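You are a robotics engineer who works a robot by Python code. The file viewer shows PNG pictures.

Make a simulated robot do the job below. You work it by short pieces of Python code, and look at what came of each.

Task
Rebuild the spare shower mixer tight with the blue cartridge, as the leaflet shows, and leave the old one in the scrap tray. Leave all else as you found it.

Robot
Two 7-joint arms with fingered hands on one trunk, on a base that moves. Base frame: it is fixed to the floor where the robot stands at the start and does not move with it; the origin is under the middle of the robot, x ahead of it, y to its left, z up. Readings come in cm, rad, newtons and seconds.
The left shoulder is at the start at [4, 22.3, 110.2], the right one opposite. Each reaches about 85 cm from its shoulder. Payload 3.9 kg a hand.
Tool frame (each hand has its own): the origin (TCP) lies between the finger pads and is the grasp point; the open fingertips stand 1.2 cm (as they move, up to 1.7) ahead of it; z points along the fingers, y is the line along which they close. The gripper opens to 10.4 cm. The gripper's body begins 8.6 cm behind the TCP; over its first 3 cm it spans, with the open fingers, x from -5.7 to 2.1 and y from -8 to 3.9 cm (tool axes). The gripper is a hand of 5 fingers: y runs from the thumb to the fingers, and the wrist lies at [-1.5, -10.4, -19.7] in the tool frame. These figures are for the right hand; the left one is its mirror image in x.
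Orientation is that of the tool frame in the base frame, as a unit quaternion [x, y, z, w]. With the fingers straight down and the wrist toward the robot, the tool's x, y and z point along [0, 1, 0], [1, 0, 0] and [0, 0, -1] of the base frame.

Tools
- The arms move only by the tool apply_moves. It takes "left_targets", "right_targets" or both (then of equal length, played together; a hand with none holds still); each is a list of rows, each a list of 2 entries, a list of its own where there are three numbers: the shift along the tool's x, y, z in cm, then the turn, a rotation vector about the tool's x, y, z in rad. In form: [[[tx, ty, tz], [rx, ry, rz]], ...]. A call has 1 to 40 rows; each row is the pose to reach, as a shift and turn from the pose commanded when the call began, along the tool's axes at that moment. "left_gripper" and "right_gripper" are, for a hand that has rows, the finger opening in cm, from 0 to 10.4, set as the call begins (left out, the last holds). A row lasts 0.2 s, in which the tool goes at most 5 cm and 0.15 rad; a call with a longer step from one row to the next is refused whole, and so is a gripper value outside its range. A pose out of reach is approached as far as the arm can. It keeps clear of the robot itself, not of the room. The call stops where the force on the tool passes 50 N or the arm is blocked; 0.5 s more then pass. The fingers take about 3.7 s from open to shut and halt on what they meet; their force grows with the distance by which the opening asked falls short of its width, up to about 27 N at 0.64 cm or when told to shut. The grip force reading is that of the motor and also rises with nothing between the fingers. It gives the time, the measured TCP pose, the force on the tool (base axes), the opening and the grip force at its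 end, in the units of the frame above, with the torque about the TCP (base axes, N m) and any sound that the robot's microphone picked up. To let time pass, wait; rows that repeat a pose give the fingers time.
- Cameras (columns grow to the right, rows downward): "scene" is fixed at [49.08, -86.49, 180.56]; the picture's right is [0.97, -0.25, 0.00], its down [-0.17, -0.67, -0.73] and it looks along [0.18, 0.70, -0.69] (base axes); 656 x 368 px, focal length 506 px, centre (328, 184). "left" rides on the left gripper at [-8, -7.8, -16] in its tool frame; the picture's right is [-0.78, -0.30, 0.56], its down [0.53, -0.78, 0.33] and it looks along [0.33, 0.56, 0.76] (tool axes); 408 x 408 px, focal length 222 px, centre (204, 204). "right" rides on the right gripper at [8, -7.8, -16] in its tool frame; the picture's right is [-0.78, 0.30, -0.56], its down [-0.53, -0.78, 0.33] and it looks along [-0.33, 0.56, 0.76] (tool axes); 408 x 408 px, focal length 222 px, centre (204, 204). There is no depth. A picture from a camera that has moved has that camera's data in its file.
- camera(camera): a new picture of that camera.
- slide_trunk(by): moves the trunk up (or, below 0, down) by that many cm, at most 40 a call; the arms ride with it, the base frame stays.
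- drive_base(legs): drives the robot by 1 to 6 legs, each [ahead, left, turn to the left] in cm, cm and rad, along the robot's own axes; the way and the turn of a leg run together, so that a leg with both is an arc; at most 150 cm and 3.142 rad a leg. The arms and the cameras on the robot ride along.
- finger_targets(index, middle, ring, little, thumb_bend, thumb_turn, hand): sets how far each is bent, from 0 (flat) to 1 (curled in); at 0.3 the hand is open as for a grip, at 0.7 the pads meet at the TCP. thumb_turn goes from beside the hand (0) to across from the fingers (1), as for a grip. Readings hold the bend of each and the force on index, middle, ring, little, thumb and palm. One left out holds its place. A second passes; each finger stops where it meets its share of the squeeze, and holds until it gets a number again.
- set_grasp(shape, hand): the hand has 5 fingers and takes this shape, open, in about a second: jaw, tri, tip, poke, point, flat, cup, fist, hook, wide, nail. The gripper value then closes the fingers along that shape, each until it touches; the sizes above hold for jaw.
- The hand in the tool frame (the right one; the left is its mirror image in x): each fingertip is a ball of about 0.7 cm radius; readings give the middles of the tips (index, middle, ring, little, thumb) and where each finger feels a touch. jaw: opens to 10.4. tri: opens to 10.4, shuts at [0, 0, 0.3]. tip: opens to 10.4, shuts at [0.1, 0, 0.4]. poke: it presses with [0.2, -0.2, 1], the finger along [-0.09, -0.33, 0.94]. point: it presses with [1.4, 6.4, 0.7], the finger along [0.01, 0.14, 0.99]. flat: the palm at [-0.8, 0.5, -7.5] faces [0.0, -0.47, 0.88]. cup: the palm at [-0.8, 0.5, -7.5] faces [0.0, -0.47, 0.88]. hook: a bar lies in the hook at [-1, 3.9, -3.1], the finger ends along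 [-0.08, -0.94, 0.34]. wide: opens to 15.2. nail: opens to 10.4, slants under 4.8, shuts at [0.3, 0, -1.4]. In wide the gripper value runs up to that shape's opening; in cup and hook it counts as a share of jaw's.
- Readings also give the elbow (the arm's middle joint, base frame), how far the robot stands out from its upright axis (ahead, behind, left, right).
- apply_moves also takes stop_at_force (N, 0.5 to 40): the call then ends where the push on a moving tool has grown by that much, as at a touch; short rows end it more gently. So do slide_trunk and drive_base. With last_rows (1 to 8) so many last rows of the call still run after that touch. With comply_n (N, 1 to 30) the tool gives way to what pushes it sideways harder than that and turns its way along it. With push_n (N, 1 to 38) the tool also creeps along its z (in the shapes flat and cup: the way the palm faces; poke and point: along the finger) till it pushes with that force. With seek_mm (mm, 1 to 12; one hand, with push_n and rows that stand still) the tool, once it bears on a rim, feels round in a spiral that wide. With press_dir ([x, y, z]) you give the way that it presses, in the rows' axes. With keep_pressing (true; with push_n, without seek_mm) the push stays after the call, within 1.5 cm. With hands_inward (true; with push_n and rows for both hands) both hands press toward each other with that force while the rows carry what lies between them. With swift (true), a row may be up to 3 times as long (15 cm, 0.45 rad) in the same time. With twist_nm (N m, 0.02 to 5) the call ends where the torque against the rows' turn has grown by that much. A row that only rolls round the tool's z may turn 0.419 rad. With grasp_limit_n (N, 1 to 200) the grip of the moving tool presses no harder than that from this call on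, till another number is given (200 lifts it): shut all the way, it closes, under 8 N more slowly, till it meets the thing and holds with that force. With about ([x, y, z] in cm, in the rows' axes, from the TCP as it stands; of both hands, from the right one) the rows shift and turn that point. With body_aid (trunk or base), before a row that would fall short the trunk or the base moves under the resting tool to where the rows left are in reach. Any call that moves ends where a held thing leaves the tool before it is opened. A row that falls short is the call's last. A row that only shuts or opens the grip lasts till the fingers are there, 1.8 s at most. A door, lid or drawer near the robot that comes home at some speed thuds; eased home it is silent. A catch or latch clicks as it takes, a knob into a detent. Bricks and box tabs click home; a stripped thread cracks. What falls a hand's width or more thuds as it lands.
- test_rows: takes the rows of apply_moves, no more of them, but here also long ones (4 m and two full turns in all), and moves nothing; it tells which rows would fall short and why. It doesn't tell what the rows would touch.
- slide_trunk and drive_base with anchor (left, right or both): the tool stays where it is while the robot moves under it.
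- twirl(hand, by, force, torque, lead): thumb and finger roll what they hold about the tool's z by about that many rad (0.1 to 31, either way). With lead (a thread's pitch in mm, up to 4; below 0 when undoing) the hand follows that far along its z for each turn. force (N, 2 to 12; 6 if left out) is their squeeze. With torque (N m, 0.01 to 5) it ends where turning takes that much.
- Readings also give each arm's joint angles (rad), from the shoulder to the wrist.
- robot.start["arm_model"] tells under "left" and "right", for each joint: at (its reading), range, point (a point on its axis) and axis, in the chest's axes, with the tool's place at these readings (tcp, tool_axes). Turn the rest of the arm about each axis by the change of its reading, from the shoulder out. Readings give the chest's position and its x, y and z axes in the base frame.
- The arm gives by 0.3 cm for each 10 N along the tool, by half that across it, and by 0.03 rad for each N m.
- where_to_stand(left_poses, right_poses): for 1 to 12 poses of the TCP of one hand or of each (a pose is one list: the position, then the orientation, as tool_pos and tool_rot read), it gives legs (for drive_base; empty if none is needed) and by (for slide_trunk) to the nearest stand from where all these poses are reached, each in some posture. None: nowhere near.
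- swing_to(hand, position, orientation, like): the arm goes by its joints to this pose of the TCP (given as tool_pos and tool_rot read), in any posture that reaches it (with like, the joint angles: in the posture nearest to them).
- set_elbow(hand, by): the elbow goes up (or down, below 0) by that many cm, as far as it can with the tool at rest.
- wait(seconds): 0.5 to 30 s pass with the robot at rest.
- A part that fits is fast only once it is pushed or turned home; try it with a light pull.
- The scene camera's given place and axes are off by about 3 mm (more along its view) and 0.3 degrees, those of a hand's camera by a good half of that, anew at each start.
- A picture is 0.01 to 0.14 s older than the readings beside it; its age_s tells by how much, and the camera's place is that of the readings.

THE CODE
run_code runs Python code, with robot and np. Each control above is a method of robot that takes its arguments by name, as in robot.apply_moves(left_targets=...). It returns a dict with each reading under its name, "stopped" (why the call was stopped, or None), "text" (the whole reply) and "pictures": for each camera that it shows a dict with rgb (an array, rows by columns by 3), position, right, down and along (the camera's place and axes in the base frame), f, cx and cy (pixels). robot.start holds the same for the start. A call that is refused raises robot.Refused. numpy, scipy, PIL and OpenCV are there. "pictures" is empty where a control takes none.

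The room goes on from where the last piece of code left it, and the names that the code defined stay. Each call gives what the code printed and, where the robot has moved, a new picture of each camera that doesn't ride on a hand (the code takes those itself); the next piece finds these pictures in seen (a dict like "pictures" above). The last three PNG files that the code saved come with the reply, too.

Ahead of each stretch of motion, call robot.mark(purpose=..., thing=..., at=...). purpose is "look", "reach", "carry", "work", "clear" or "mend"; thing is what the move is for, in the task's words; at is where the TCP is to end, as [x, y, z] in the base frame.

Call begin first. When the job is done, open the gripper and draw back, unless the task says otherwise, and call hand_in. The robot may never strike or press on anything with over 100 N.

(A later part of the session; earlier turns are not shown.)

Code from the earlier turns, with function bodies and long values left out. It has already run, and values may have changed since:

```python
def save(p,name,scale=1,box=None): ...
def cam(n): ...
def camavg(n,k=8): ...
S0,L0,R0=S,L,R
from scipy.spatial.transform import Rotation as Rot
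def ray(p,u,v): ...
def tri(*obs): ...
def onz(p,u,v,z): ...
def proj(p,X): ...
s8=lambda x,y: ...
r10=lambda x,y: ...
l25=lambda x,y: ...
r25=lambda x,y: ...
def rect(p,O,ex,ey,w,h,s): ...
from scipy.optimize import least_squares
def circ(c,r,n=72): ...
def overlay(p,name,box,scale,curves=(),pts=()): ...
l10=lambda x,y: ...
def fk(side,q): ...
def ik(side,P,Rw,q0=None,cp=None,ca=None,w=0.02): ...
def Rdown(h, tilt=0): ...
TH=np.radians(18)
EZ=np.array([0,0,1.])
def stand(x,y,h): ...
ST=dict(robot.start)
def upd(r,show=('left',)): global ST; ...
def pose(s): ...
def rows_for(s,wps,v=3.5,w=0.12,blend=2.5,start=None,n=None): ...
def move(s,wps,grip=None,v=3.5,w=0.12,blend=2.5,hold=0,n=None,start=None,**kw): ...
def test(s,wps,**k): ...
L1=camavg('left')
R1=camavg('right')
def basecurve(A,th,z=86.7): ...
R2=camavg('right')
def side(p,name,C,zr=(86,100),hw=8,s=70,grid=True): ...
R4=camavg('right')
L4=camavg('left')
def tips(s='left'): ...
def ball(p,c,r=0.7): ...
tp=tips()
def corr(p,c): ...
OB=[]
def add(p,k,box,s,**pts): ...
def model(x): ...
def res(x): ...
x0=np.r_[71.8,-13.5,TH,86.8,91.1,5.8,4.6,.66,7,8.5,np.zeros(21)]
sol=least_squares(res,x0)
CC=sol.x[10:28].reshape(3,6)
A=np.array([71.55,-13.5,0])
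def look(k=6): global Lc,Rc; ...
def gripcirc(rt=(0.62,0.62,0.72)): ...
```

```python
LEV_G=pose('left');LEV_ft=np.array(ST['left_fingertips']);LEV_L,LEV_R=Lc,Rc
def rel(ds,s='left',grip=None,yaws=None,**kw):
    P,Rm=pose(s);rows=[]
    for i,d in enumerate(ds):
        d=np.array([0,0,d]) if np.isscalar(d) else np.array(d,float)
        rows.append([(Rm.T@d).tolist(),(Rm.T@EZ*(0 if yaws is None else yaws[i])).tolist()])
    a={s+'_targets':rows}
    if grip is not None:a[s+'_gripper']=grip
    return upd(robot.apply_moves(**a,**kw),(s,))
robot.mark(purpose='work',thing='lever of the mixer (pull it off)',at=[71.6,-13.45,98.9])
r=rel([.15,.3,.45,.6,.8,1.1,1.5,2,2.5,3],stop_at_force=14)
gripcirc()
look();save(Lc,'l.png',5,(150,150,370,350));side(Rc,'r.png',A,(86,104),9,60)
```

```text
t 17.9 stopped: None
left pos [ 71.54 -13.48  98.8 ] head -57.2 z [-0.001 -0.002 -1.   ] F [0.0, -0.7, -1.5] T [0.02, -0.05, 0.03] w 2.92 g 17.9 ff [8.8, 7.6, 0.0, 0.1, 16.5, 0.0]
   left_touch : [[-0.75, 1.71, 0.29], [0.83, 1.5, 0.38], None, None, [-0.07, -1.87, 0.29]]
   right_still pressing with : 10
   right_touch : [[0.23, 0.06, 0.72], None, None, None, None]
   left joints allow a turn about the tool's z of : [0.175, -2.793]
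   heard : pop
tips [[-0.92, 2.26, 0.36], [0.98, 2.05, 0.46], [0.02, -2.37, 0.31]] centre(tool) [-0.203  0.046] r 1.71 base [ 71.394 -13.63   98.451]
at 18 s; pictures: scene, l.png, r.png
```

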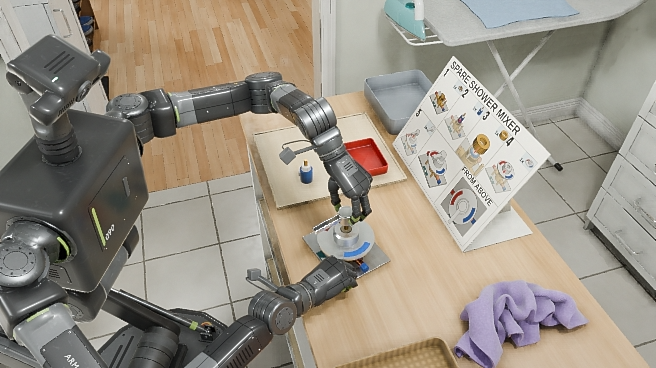

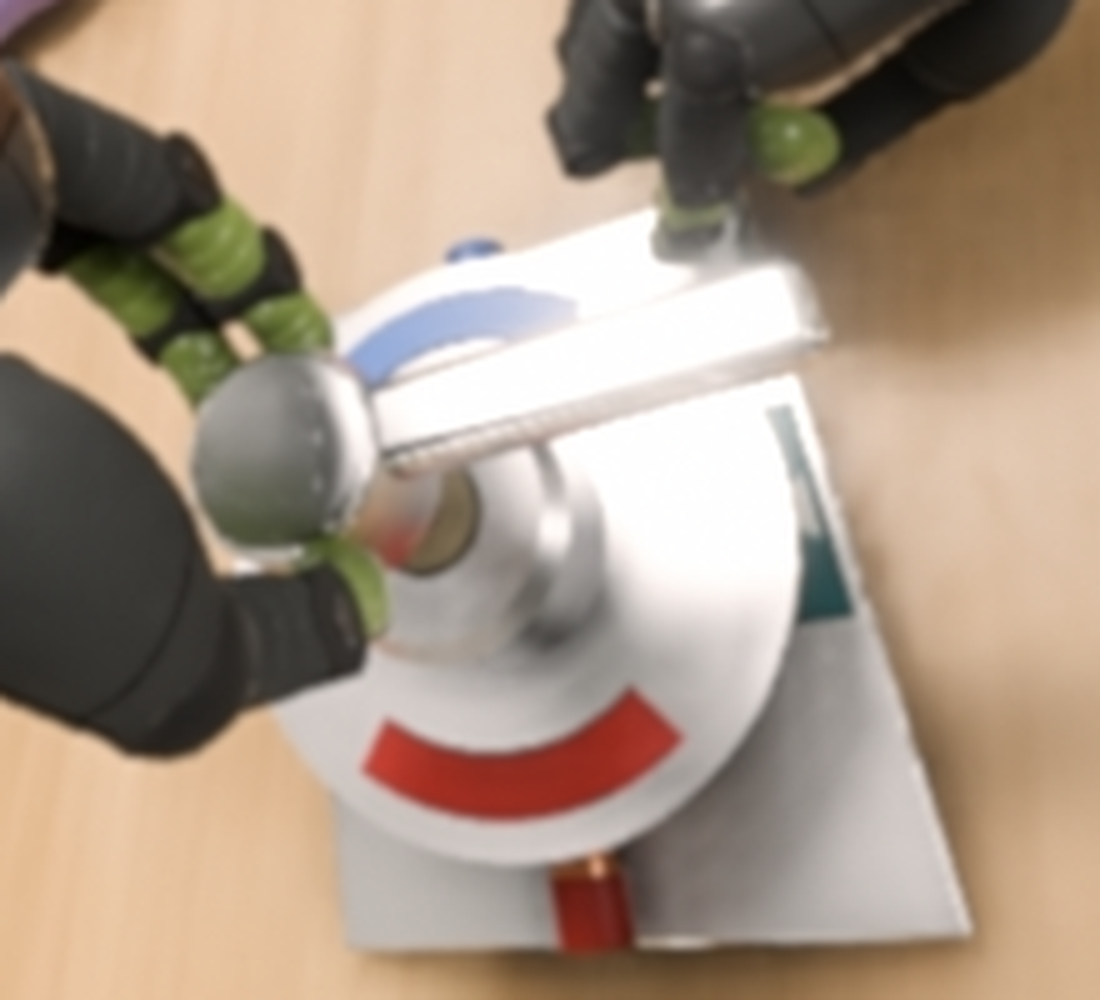

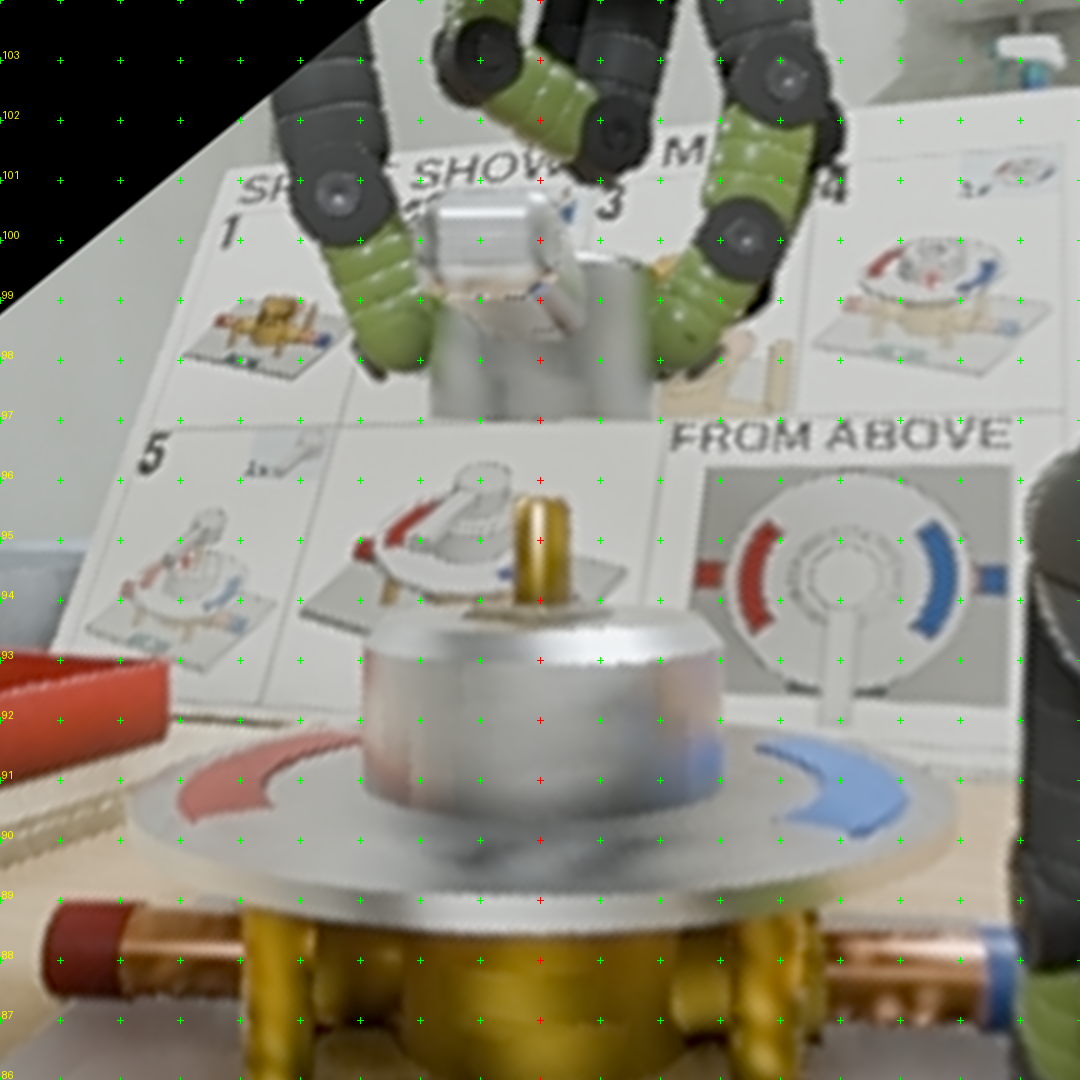

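```python
LEV_L2=Lc
PL=np.array([85,-1.5,0]);HL=-35
wp=[(A+100*EZ+[2,2,0],Rdown(-54)),(PL+98*EZ,Rdown(HL)),(PL+88.8*EZ,None)]
test('left',wp+[(PL+87.7*EZ,None)])
```

```text
every row is in reach
left fingertips at the last pose, as now bent (base frame): [[86.4, -3.5, 87.3], [87.4, -1.8, 87.3], [86.2, 0.8, 94.3], [86.7, 1.9, 94.8], [83.1, -0.1, 87.4]]
at 18 s; pictures: scene
```

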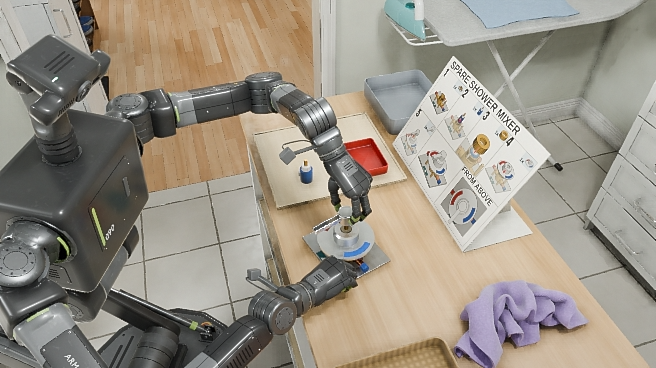

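```python
robot.mark(purpose='carry',thing='lever of the mixer',at=[85,-1.5,87.9])
r=move('left',[(A+99*EZ+[2,2,0],Rdown(-54)),(PL+96.5*EZ,Rdown(HL)),(PL+88.6*EZ,None)],v=3.2)
r=rel([-.2,-.35,-.5,-.62,-.74,-.86,-.98,-1.1],stop_at_force=2.5)
gripcirc()
look();save(Lc,'l.png',5,(150,150,370,350))
```

```text
t 20.3 stopped: None
left pos [84.76 -1.57 88.62] head -34.9 z [-0.002  0.004 -1.   ] F [-0.8, 0.6, -1.4] T [0.0, -0.01, -0.01] w 2.87 g 17.8 ff [8.7, 8.3, 0.0, 0.0, 17.0, 0.0]
   left_touch : [[-0.78, 1.71, 0.28], [0.91, 1.65, 0.39], None, None, [-0.16, -1.94, 0.27]]
   right_still pressing with : 10
   right_touch : [[0.18, 0.01, 0.69], None, None, None, None]
   left joints allow a turn about the tool's z of : [0.175, -2.269]
t 22.5 stopped: stopped in row 8 (left hand): the force on the tool changed by as much as was asked; the commanded pose now lies on the row's line, as far along as the tool got
left pos [85.23 -1.44 87.77] head -34.9 z [-0.004  0.003 -1.   ] F [-0.4, 0.4, 0.8] T [0.02, -0.03, 0.0] w 2.89 g 18.6 ff [8.8, 8.0, 0.0, 0.0, 16.9, 0.0]
   left_touch : [[-0.79, 1.64, 0.34], [0.82, 1.54, 0.41], None, None, [-0.1, -1.9, 0.19]]
   right_still pressing with : 10
   right_touch : [[0.19, 0.04, 0.66], None, None, None, None]
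   left joints allow a turn about the tool's z of : [0.175, -2.094]
   stopped in row 8 (left hand) : the force on the tool changed by as much as was asked; the commanded pose now lies on the row's line, as far along as the tool got
tips [[-0.92, 2.26, 0.36], [0.98, 2.05, 0.46], [0.18, -2.26, 0.31]] centre(tool) [-0.198  0.094] r 1.66 base [85.192 -1.655 87.42 ]
at 22 s; pictures: scene, l.png
```

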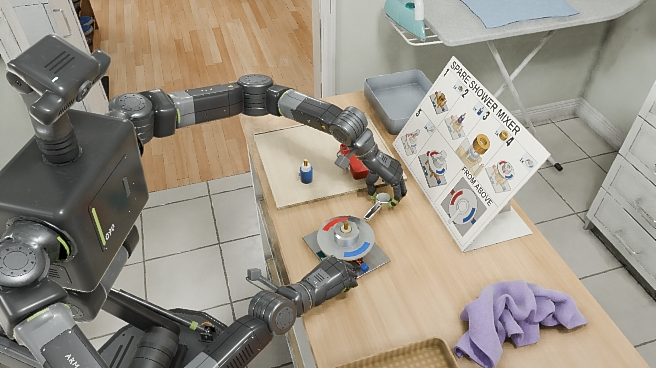

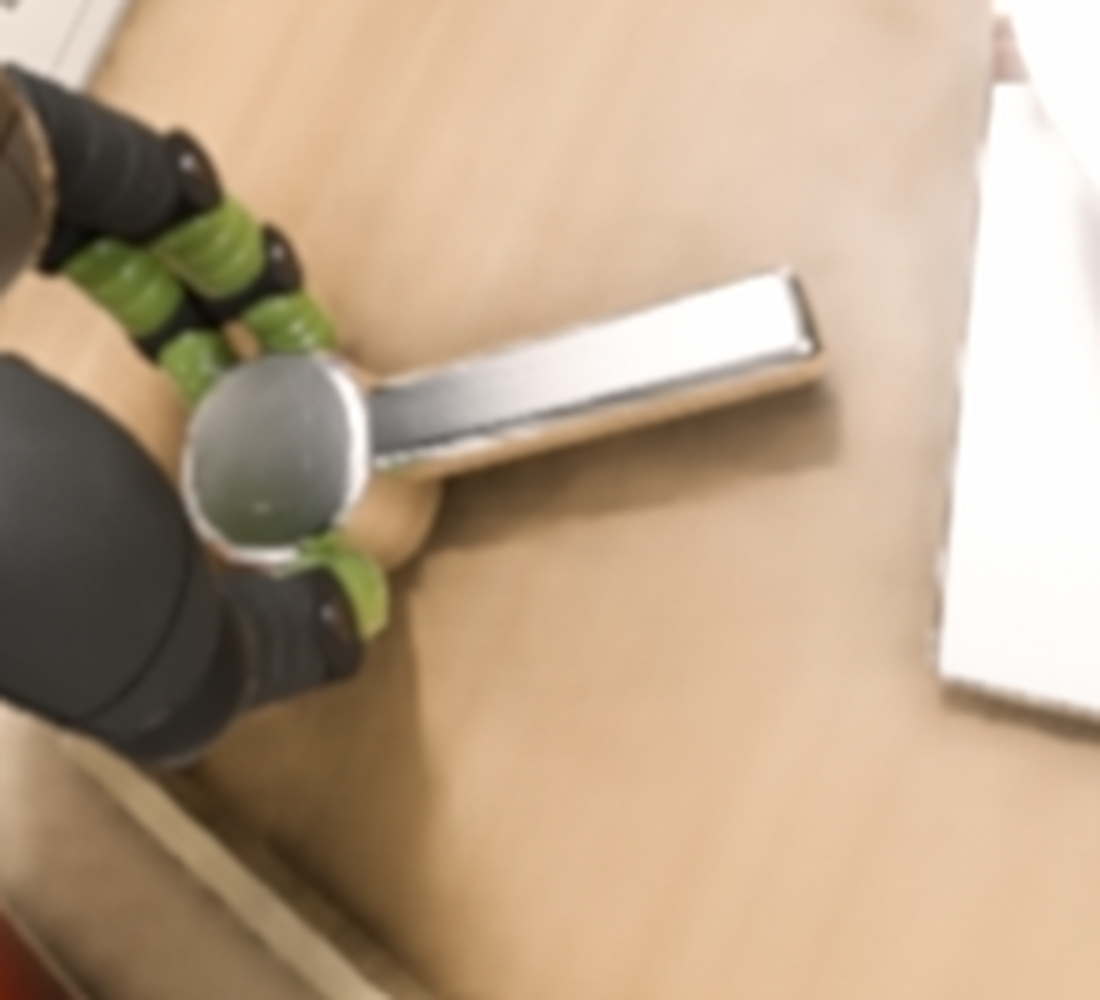

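```python
def refresh():
    r=robot.camera(camera='left')
    for k,v in r.items():
        if k!='pictures':ST[k]=v
    return r
r=refresh();print(r.keys());print(pose('left')[0],ST['t'])
LEV_P=pose('left');LEV_L3=Lc
robot.mark(purpose='clear',thing='lever of the mixer',at=[85,-1.5,92])
r=rel([0],grip=5.0)
look();save(Lc,'a.png',5,(150,150,370,350));LEV_L4=Lc
refresh()
robot.mark(purpose='reach',thing='trim plate of the mixer',at=[71.5,-13.55,92.55])
A=np.array([71.5,-13.55,0])
r=move('left',[(PL+97.5*EZ,Rdown(HL+3)),(A+99*EZ,Rdown(-25)),(A+95.5*EZ,None)],grip=7.6,v=3.2,blend=3)
look();save(Lc,'l.png',5,(150,150,370,350));side(Rc,'r.png',A,(86,104),9,60);refresh();print(pose('left')[0])
```

```text
dict_keys(['stopped', 'text', 'taken', 'pictures'])
[85.23 -1.44 87.77] 22.5
t 23.9 stopped: None
left pos [85.24 -1.44 87.76] head -34.9 z [-0.004  0.003 -1.   ] F [-0.8, 0.7, -0.7] T [0.04, 0.0, -0.01] w 5.01 g 0.0 ff [0.0, 0.1, 0.1, 0.0, 0.1, 0.0]
   left_mean force : [-0.23, -0.33, 0.35]
   right_mean force : [-4.01, -1.73, 9.82]
   right_still pressing with : 10
   right_touch : [[0.21, 0.05, 0.7], None, None, None, None]
   left joints allow a turn about the tool's z of : [0.175, -2.094]
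t 26.7 stopped: None
left pos [ 71.41 -13.58  95.49] head -24.7 z [ 0.002  0.001 -1.   ] F [0.1, 0.0, -0.3] T [0.01, -0.01, 0.03] w 7.68 g 0.1 ff [0.0, 0.0, 0.0, 0.0, 0.0, 0.1]
   right_still pressing with : 10
   right_touch : [[0.22, 0.0, 0.79], None, None, None, None]
   left joints allow a turn about the tool's z of : [0.698, -2.269]
[ 71.41 -13.58  95.49]
at 27 s; pictures: scene, a.png, l.png, r.png
```

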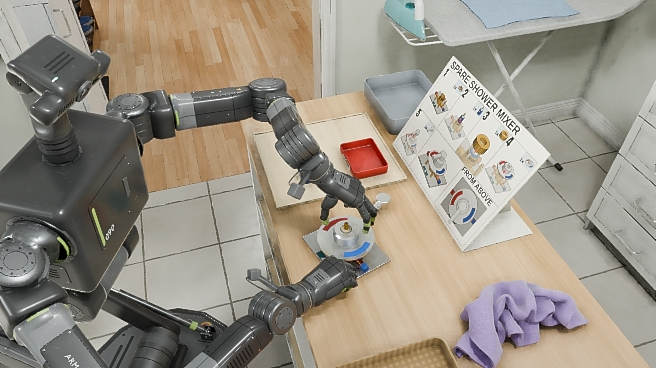

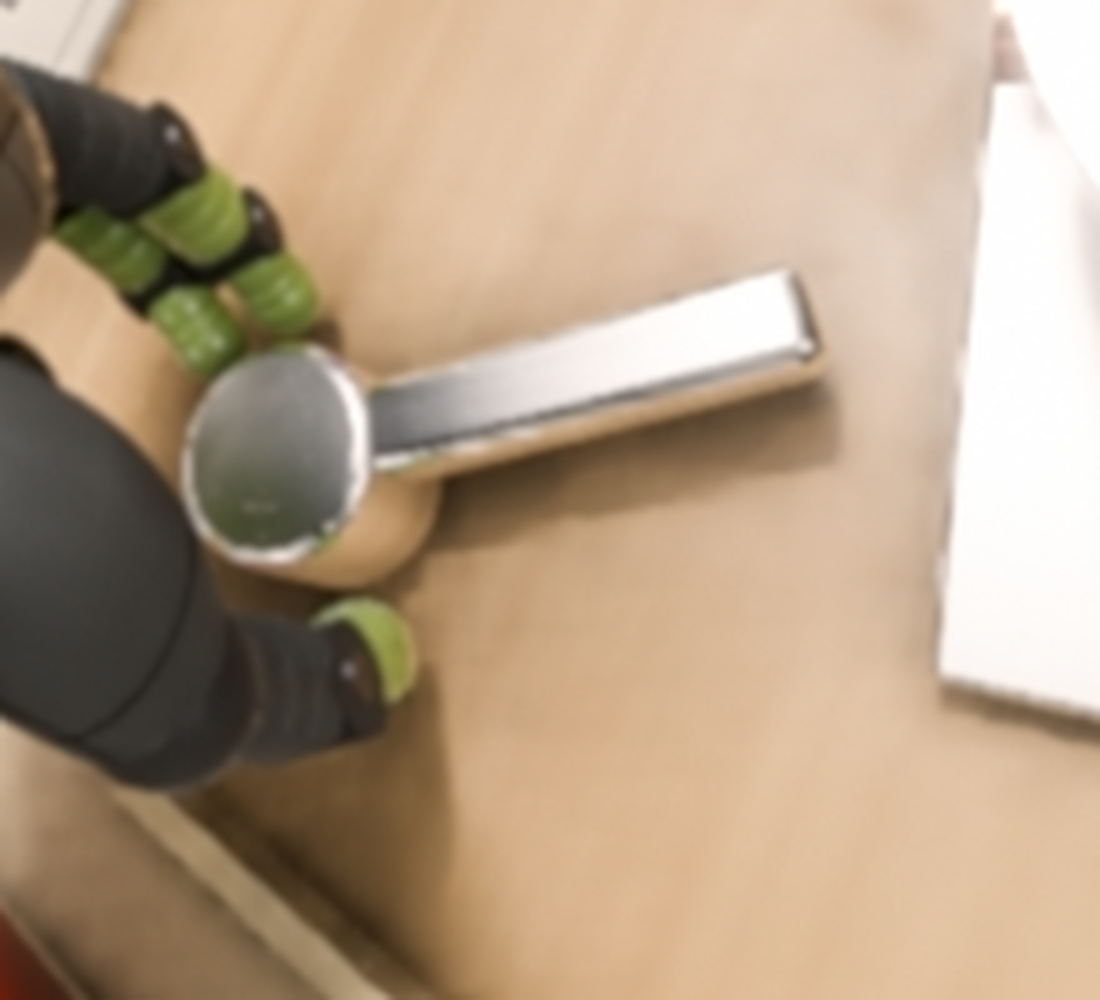

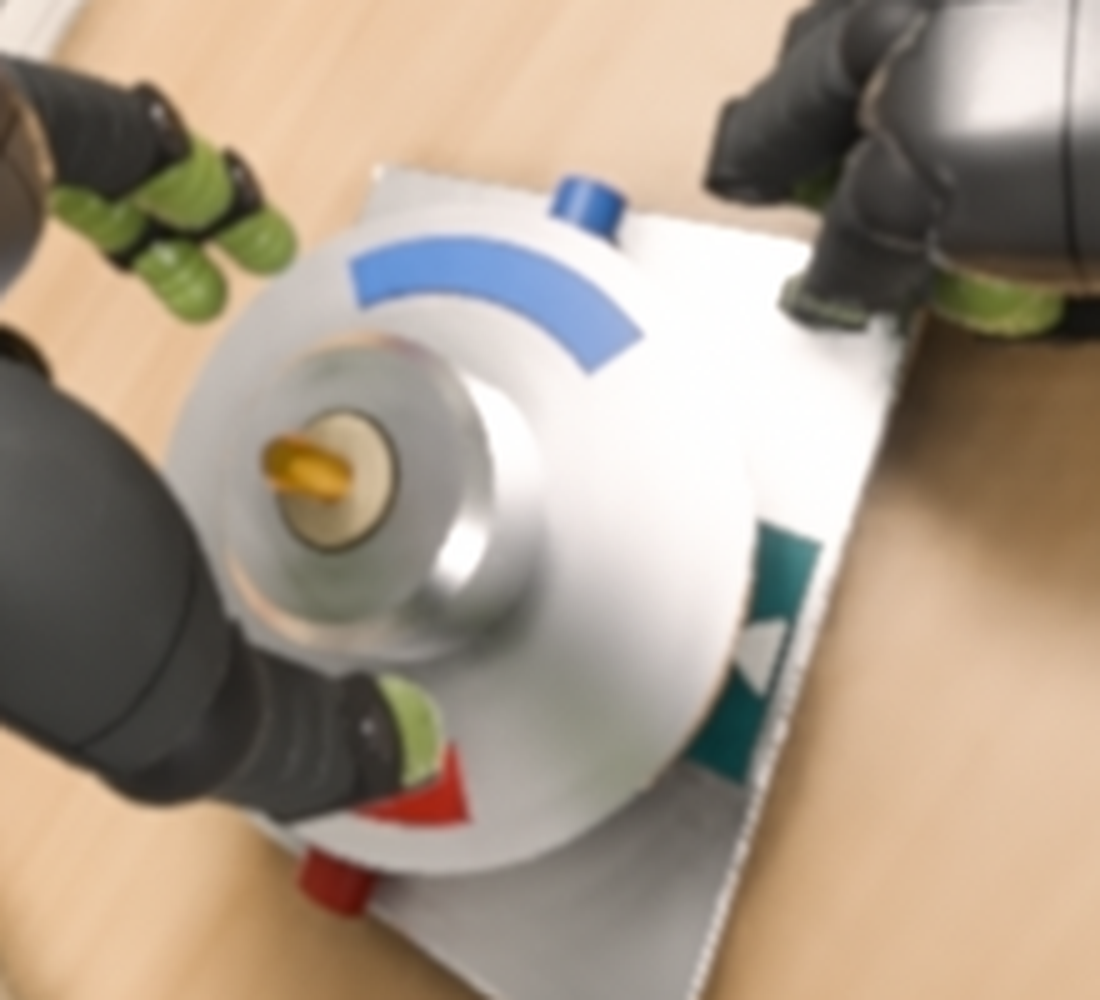

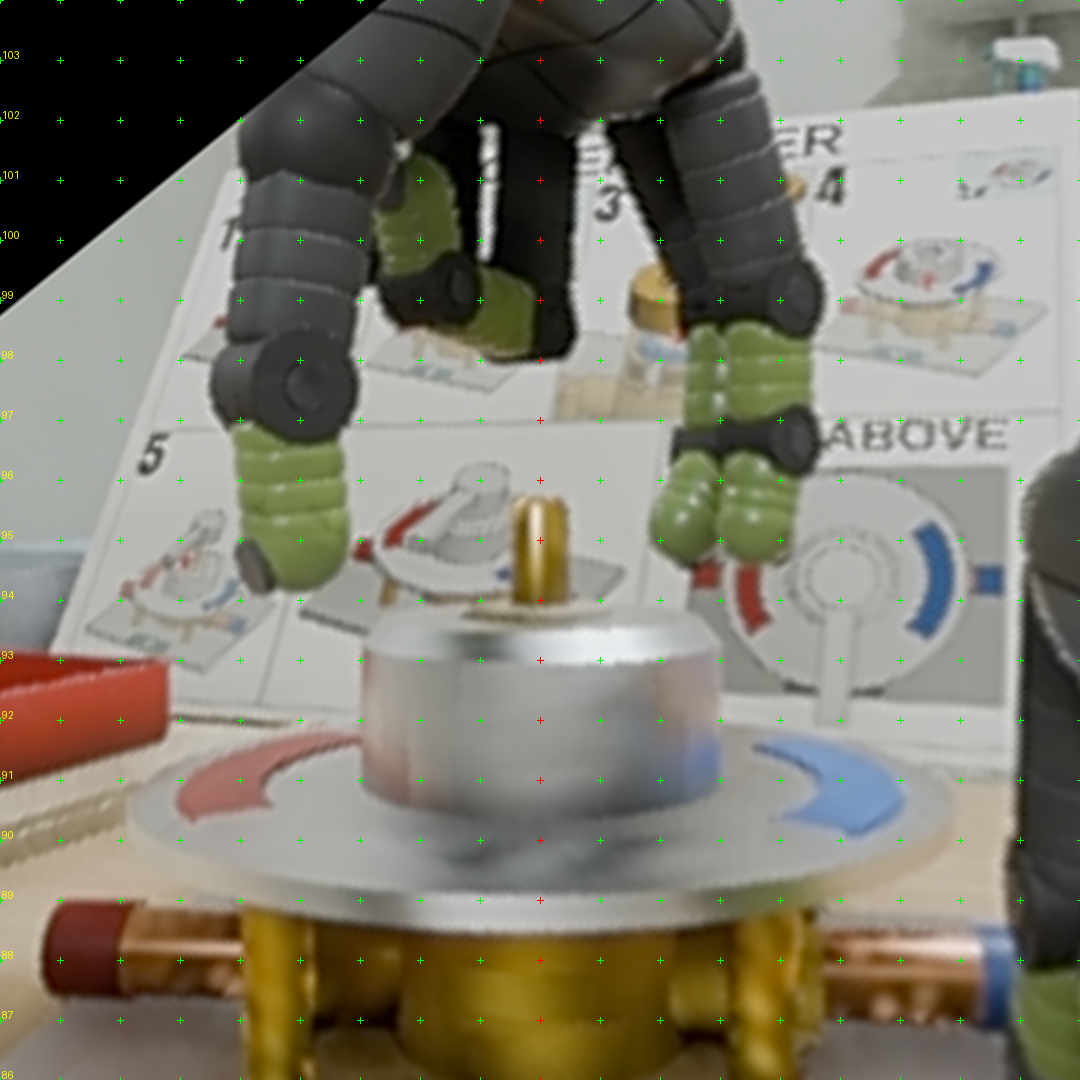

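```python
def cmdpos(s='left'):
    r=robot.test_rows(**{s+'_targets':[[[0,0,0],[0,0,0]]]})
    import re,json
    t=np.array(json.loads(r['text'][r['text'].index('[['):r['text'].rindex(']]')+2]))
    return (t-np.array(ST[s+'_fingertips'])@pose(s)[1].T).mean(0)
print('cmd',cmdpos(),'meas',pose('left')[0])
PLT_L0,PLT_R0=Lc,Rc
print('collar centre',onz(Lc,150+337/5,150+480/5,93.75),'stem top',onz(Lc,150+283/5,150+460/5,95.75))
r=move('left',[(A+92.55*EZ,Rdown(-25))],grip=7.0,v=1.5)
r=rel([0],grip=0,grasp_limit_n=18)
print('cmd',cmdpos())
gripcirc()
look();save(Lc,'l.png',5,(150,150,370,350));side(Rc,'r.png',A,(86,104),9,60)
```

```text
cmd [ 71.327 -13.616  95.505] meas [ 71.41 -13.58  95.49]
collar centre [ 71.536 -13.68   93.75 ] stem top [ 71.411 -13.733  95.75 ]
t 27.5 stopped: None
left pos [ 71.5  -13.57  92.43] head -24.8 z [ 0.003  0.002 -1.   ] F [0.4, 0.6, 0.2] T [0.0, 0.02, 0.02] w 7.14 g 0.1 ff [0.0, 0.0, 0.1, 0.0, 0.0, 0.0]
   right_still pressing with : 10
   right_touch : [[0.25, -0.07, 0.67], None, None, None, None]
   left joints allow a turn about the tool's z of : [0.698, -2.443]
t 29.0 stopped: None
left pos [ 71.55 -13.55  92.46] head -24.7 z [ 0.002  0.001 -1.   ] F [1.1, -0.2, 0.6] T [0.01, -0.04, 0.0] w 5.07 g 17.7 ff [9.0, 9.2, 0.0, 0.1, 17.0, 0.1]
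   left_mean force : [0.53, -0.4, 0.3]
   left_touch : [[-0.72, 2.89, 0.36], [0.67, 2.79, 0.36], None, None, [0.05, -2.79, 0.27]]
   right_mean force : [-3.24, -1.43, 9.71]
   right_still pressing with : 10
   right_touch : [[0.24, -0.05, 0.7], None, None, None, None]
   left joints allow a turn about the tool's z of : [0.698, -2.443]
cmd [ 71.475 -13.627  92.516]
tips [[-0.9, 3.28, 0.35], [0.9, 3.15, 0.37], [0.0, -3.45, 0.3]] centre(tool) [-0.233 -0.005] r 2.73 base [ 71.448 -13.759  92.11 ]
at 29 s; pictures: scene, l.png, r.png
```

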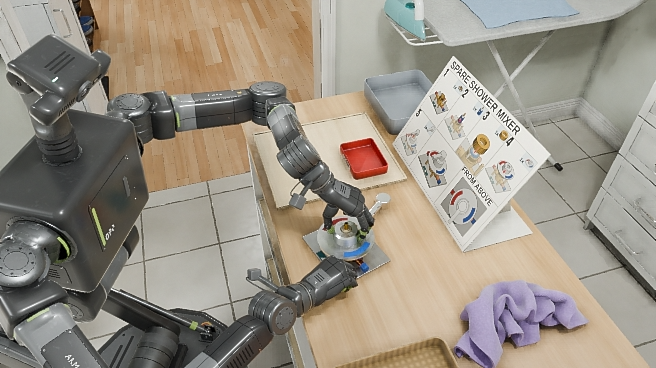

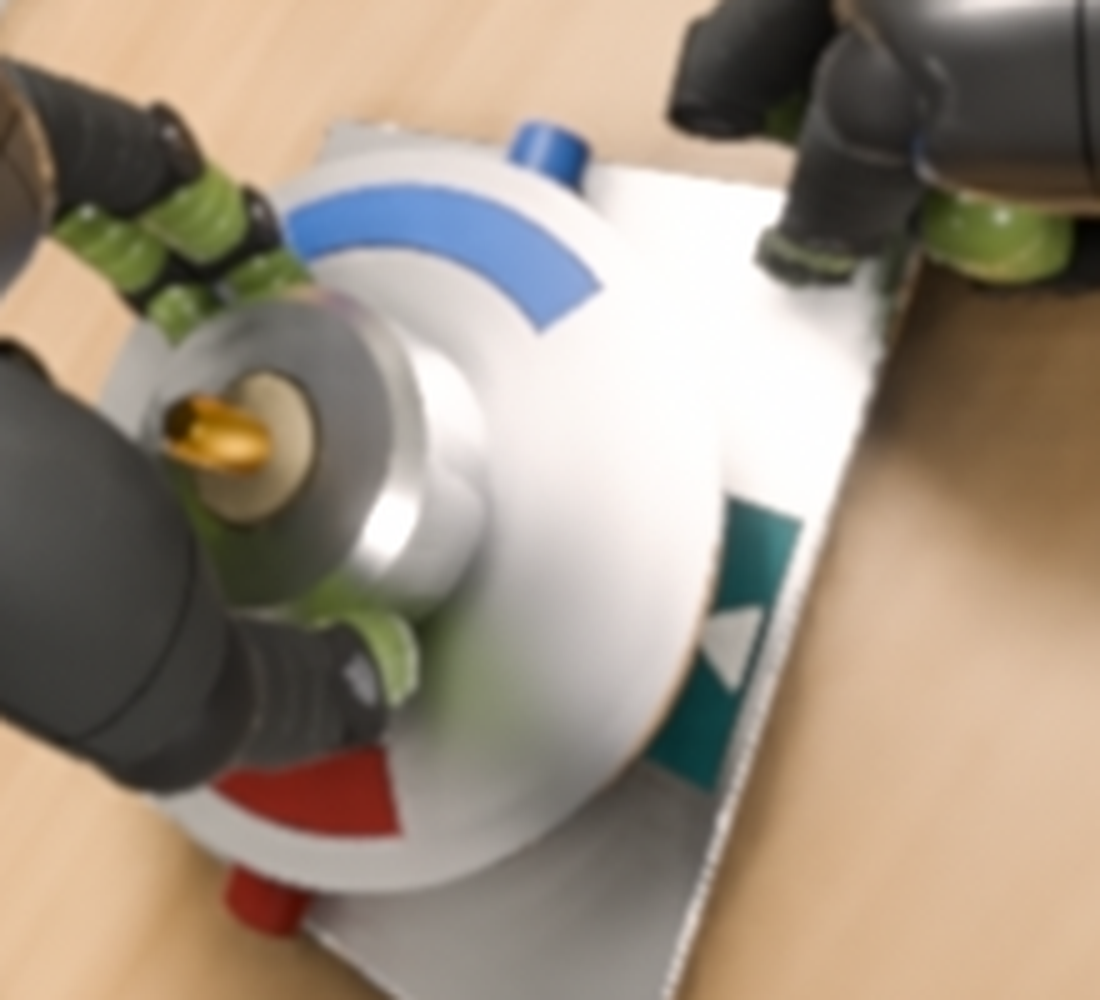

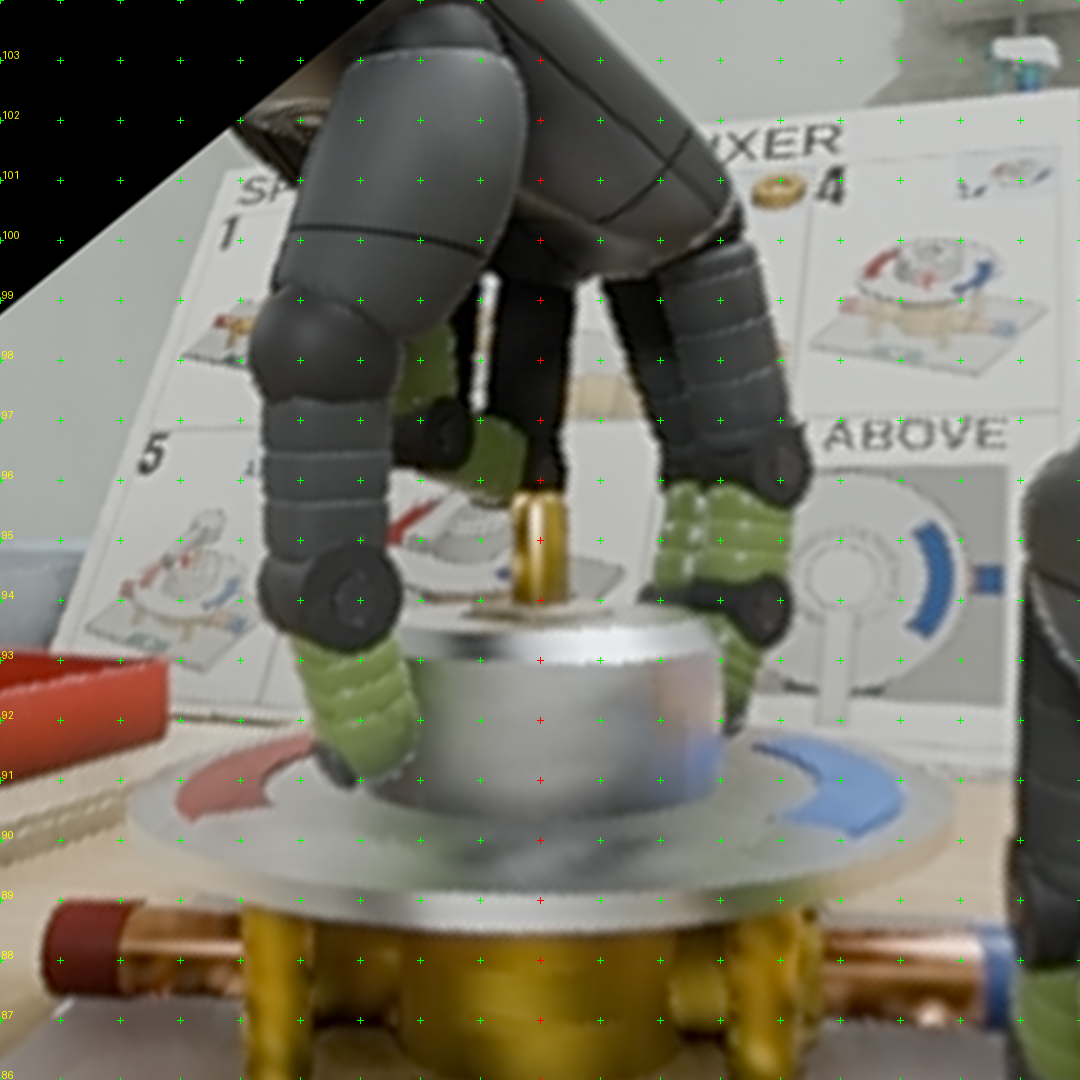

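```python
PLT_G=pose('left');PLT_L,PLT_R=Lc,Rc
robot.mark(purpose='work',thing='trim plate of the mixer (lift it off)',at=[71.5,-13.6,99])
r=rel([.15,.3,.5,.8,1.2,1.7,2.2,2.7,3.2,3.7,4.2,4.7,5.2,5.7,6.2,6.5],stop_at_force=14)
gripcirc()
look();save(Lc,'l.png',5,(150,150,370,350));side(Rc,'r.png',A,(86,104),9,60)
```

```text
t 32.7 stopped: None
left pos [ 71.41 -13.67  99.22] head -24.7 z [ 0.002  0.001 -1.   ] F [0.9, 0.1, -1.8] T [-0.01, 0.0, 0.01] w 4.92 g 18.3 ff [8.8, 8.4, 0.0, 0.1, 17.2, 0.1]
   left_touch : [[-0.73, 2.9, 0.37], [0.79, 2.81, 0.42], None, None, [-0.11, -3.01, 0.31]]
   right_still pressing with : 10
   right_touch : [[0.19, -0.05, 0.65], None, None, None, None]
   left joints allow a turn about the tool's z of : [0.698, -2.269]
   heard : pop
tips [[-0.9, 3.28, 0.35], [0.9, 3.15, 0.37], [-0.12, -3.4, 0.36]] centre(tool) [-0.231  0.023] r 2.7 base [ 71.335 -13.889  98.87 ]
at 33 s; pictures: scene, l.png, r.png
```

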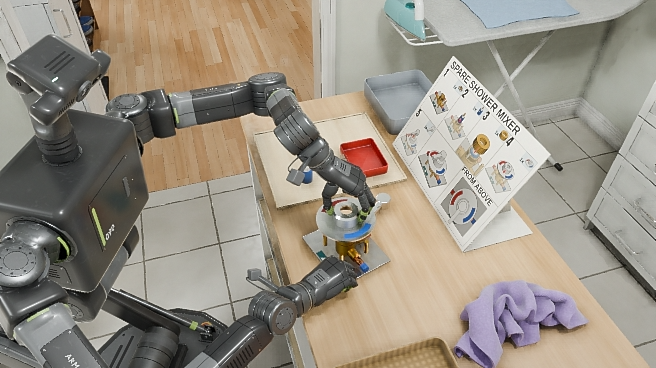

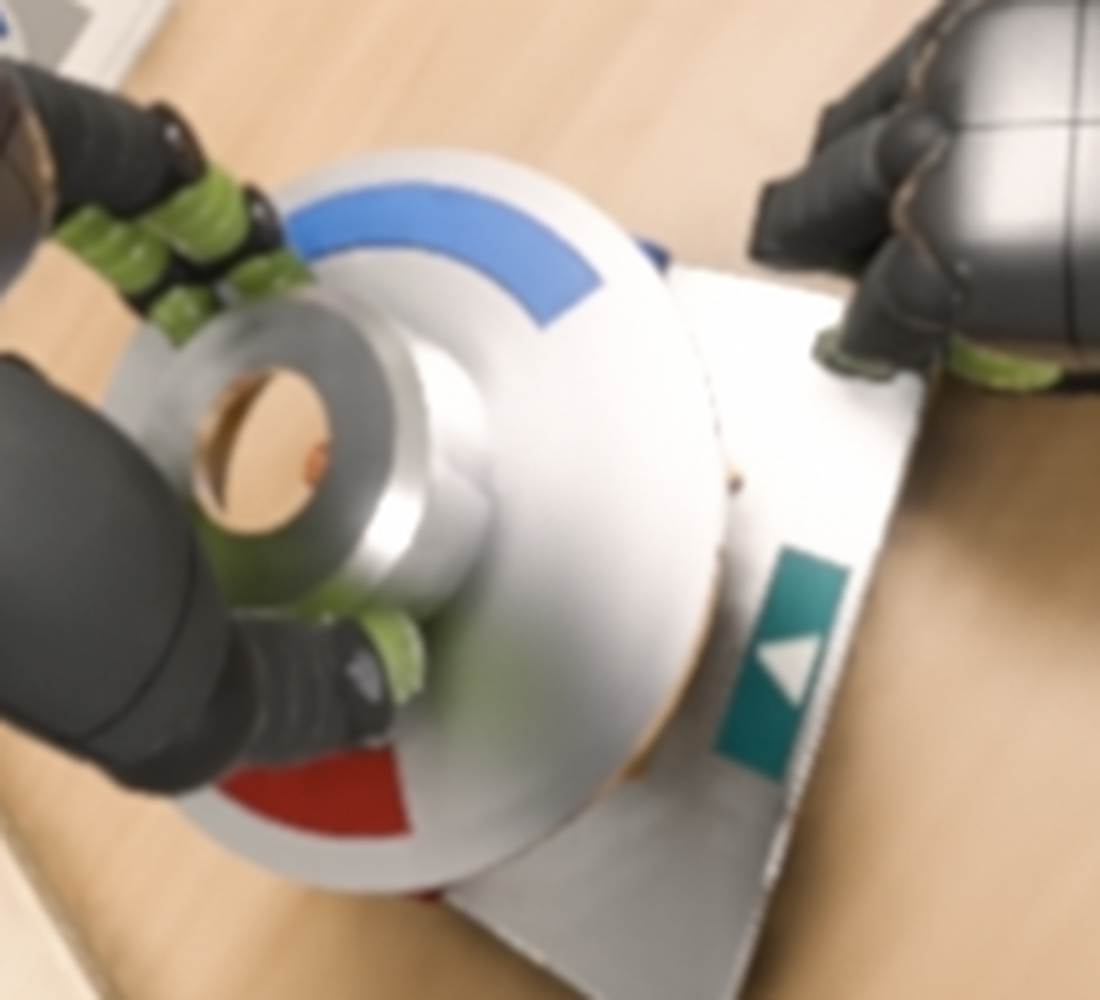

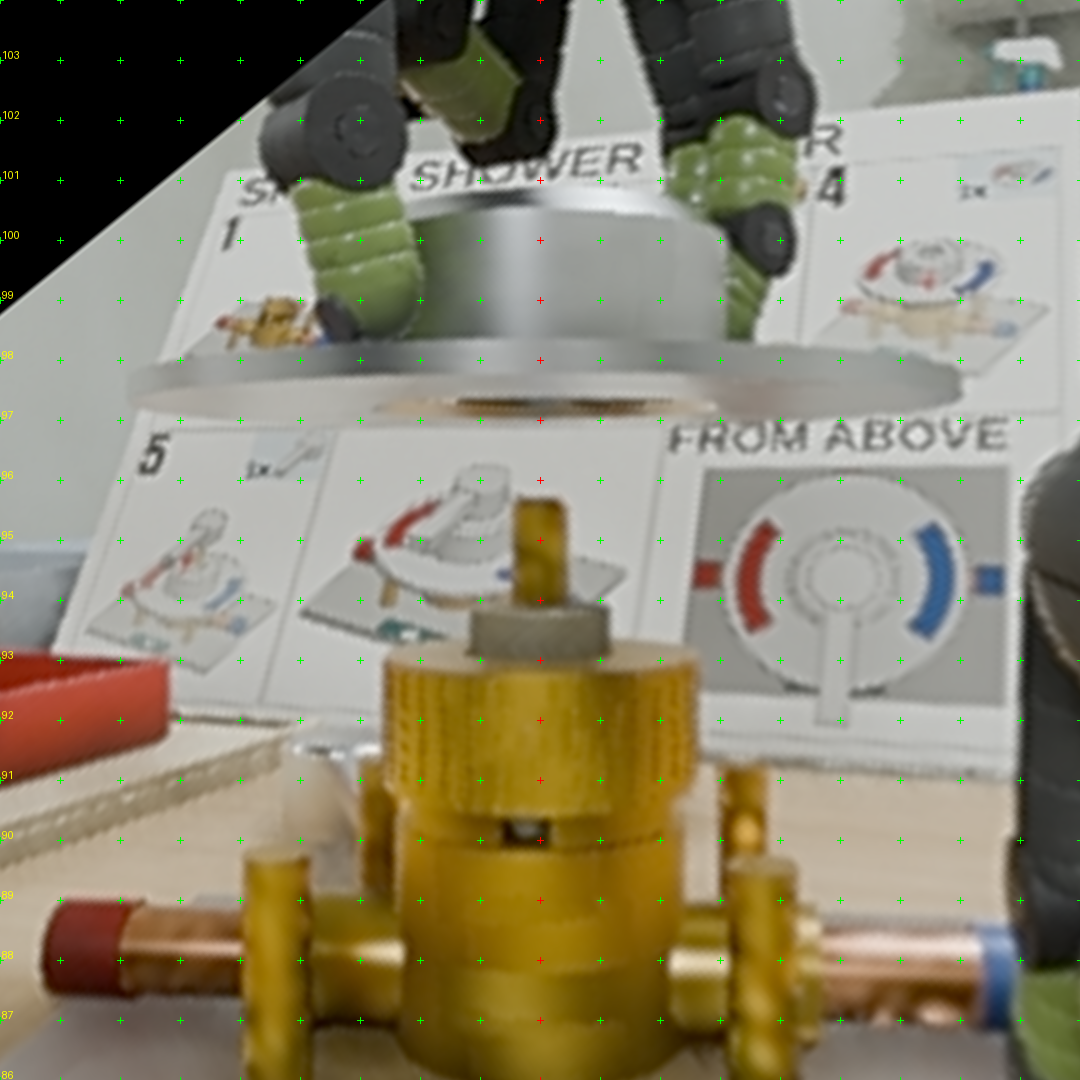

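```python
NUT_R0=Rc;PLT_L2=Lc
PP=np.array([70,25.5,0])
wp=[(A+99.3*EZ+[0,4,0],Rdown(-24.7)),(PP+99*EZ,None),(PP+89.5*EZ,None)]
t=robot.test_rows(left_targets=rows_for('left',wp+[(PP+88*EZ,None)]))['text'];print(t)
assert t.startswith('every row')
robot.mark(purpose='carry',thing='trim plate of the mixer',at=[70,25.5,88.4])
r=move('left',wp,v=3.8)
r=rel([-.3,-.55,-.75,-.9,-1.05,-1.2,-1.35,-1.5,-1.65,-1.8],stop_at_force=2.5)
gripcirc()
look();save(Lc,'l.png',2.5)
```

```text
every row is in reach
left fingertips at the last pose, as now bent (base frame): [[72.9, 23.3, 87.3], [73.5, 25.0, 87.3], [70.9, 28.0, 94.2], [71.4, 29.1, 94.8], [67.1, 26.9, 87.4]]
t 36.7 stopped: None
left pos [70.19 25.84 89.48] head -24.9 z [-0.001 -0.003 -1.   ] F [-0.2, 0.9, -1.3] T [0.0, -0.03, 0.01] w 4.91 g 17.9 ff [9.0, 8.9, 0.1, 0.0, 17.9, 0.0]
   left_touch : [[-0.91, 2.8, 0.38], [0.66, 2.9, 0.43], None, None, [0.02, -2.91, 0.23]]
   right_still pressing with : 10
   right_touch : [[0.17, -0.07, 0.71], None, None, None, None]
   left joints allow a turn about the tool's z of : [0.0, -5.934]
t 38.0 stopped: stopped in row 4 (left hand): the force on the tool changed by as much as was asked; the commanded pose now lies on the row's line, as far along as the tool got
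left pos [70.26 25.74 88.81] head -24.9 z [ 0.001 -0.002 -1.   ] F [-0.5, -0.1, -0.5] T [-0.03, -0.06, 0.01] w 4.87 g 17.8 ff [9.4, 9.2, 0.0, 0.0, 18.2, 0.0]
   left_touch : [[-0.73, 2.83, 0.34], [0.7, 2.8, 0.33], None, None, [0.0, -3.08, 0.35]]
   right_still pressing with : 10
   right_touch : [[0.11, -0.07, 0.66], None, None, None, None]
   left joints allow a turn about the tool's z of : [0.0, -5.934]
   stopped in row 4 (left hand) : the force on the tool changed by as much as was asked; the commanded pose now lies on the row's line, as far along as the tool got
tips [[-0.9, 3.28, 0.35], [0.9, 3.15, 0.37], [0.07, -3.53, 0.34]] centre(tool) [-0.236 -0.049] r 2.77 base [70.117 25.546 88.46 ]
at 38 s; pictures: scene, l.png
```

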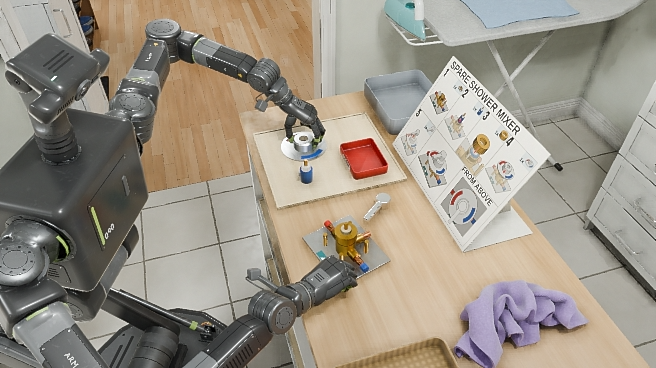

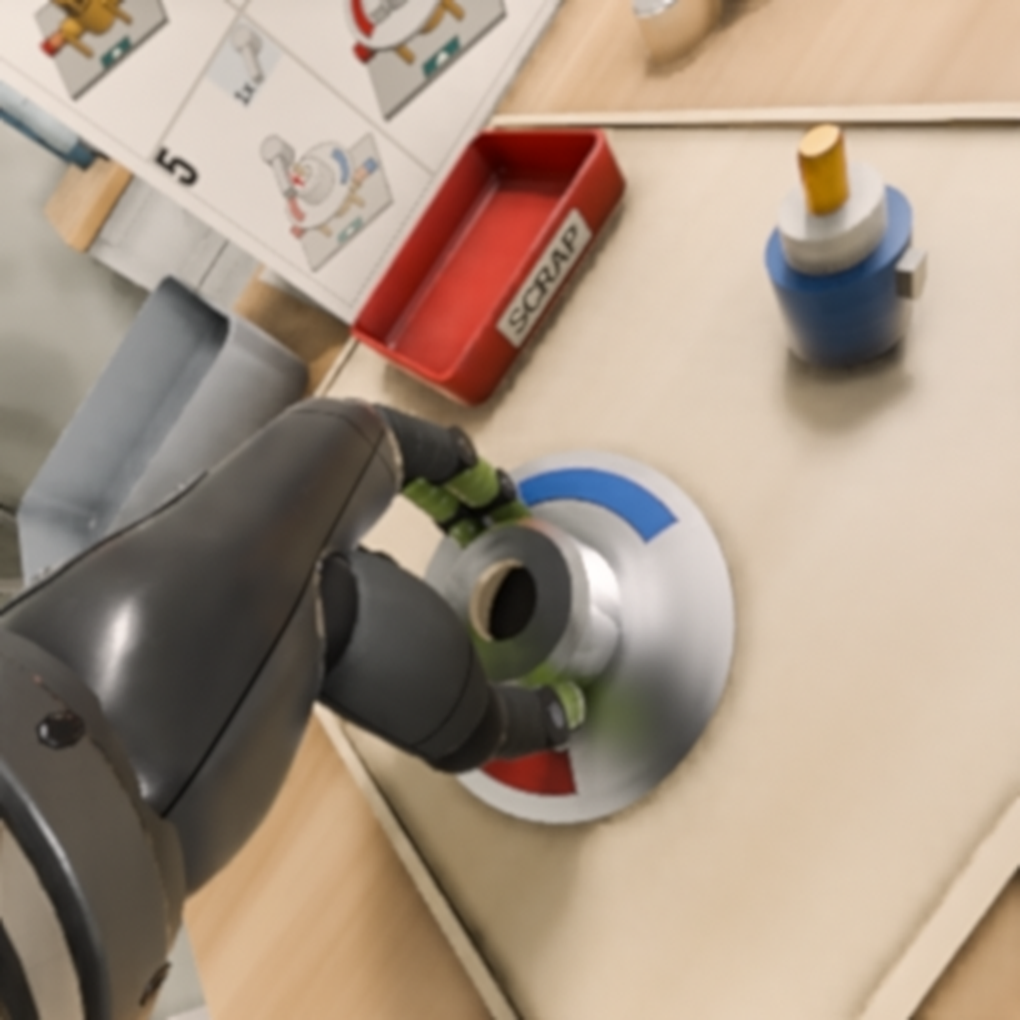

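```python
PLT_P=pose('left');PLT_L3=Lc;BLUE_V1=Lc
robot.mark(purpose='clear',thing='trim plate of the mixer',at=[70.2,25.7,98])
r=rel([0],grip=7.0)
look();PLT_L4=Lc
A=np.array([71.47,-13.68,0])
robot.mark(purpose='reach',thing='brass nut of the mixer',at=[71.47,-13.68,92.45])
P0=pose('left')[0]
st=(cmdpos(),pose('left')[1])
r=move('left',[(np.r_[P0[:2],99.5],Rdown(-24.9)),(A+100*EZ,Rdown(-56)),(A+95.5*EZ,Rdown(-58))],v=3.8,blend=3,start=st)
look();save(Lc,'l.png',5,(150,150,370,350));side(Rc,'r.png',A,(86,100),7,75);NUT_L0=Lc
st=(cmdpos(),pose('left')[1])
rows=rows_for('left',[(A+92.45*EZ,Rdown(-58))],n=1,start=st)
for h in range(-48,120,10):rows+=rows_for('left',[(A+92.45*EZ,Rdown(h))],n=1,start=st)
print(robot.test_rows(left_targets=rows)['text'])
```

```text
t 39.5 stopped: None
left pos [70.25 25.72 88.78] head -24.9 z [-0.001 -0.003 -1.   ] F [-0.7, 0.5, 0.4] T [-0.02, 0.06, -0.02] w 7.23 g 0.1 ff [0.0, 0.1, 0.1, 0.1, 0.1, 0.0]
   left_mean force : [0.03, -0.31, 0.03]
   right_mean force : [-2.53, -2.76, 9.26]
   right_still pressing with : 10
   right_touch : [[0.18, 0.09, 0.75], None, None, None, None]
   left joints allow a turn about the tool's z of : [0.0, -5.934]
t 43.8 stopped: None
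left pos [ 71.53 -13.74  95.35] head -57.8 z [-0.004  0.001 -1.   ] F [-0.4, 0.1, -0.4] T [-0.04, -0.02, -0.02] w 7.24 g 0.1 ff [0.0, 0.0, 0.0, 0.0, 0.0, 0.0]
   right_still pressing with : 10
   right_touch : [[0.19, 0.04, 0.77], None, None, None, None]
   left joints allow a turn about the tool's z of : [0.175, -2.967]
every row is in reach
left fingertips at the last pose, as now bent (base frame): [[70.8, -9.5, 92.0], [69.1, -10.1, 92.0], [69.4, -15.3, 98.0], [68.4, -15.8, 98.6], [73.1, -17.7, 92.1]]
at 44 s; pictures: scene, l.png, r.png
```

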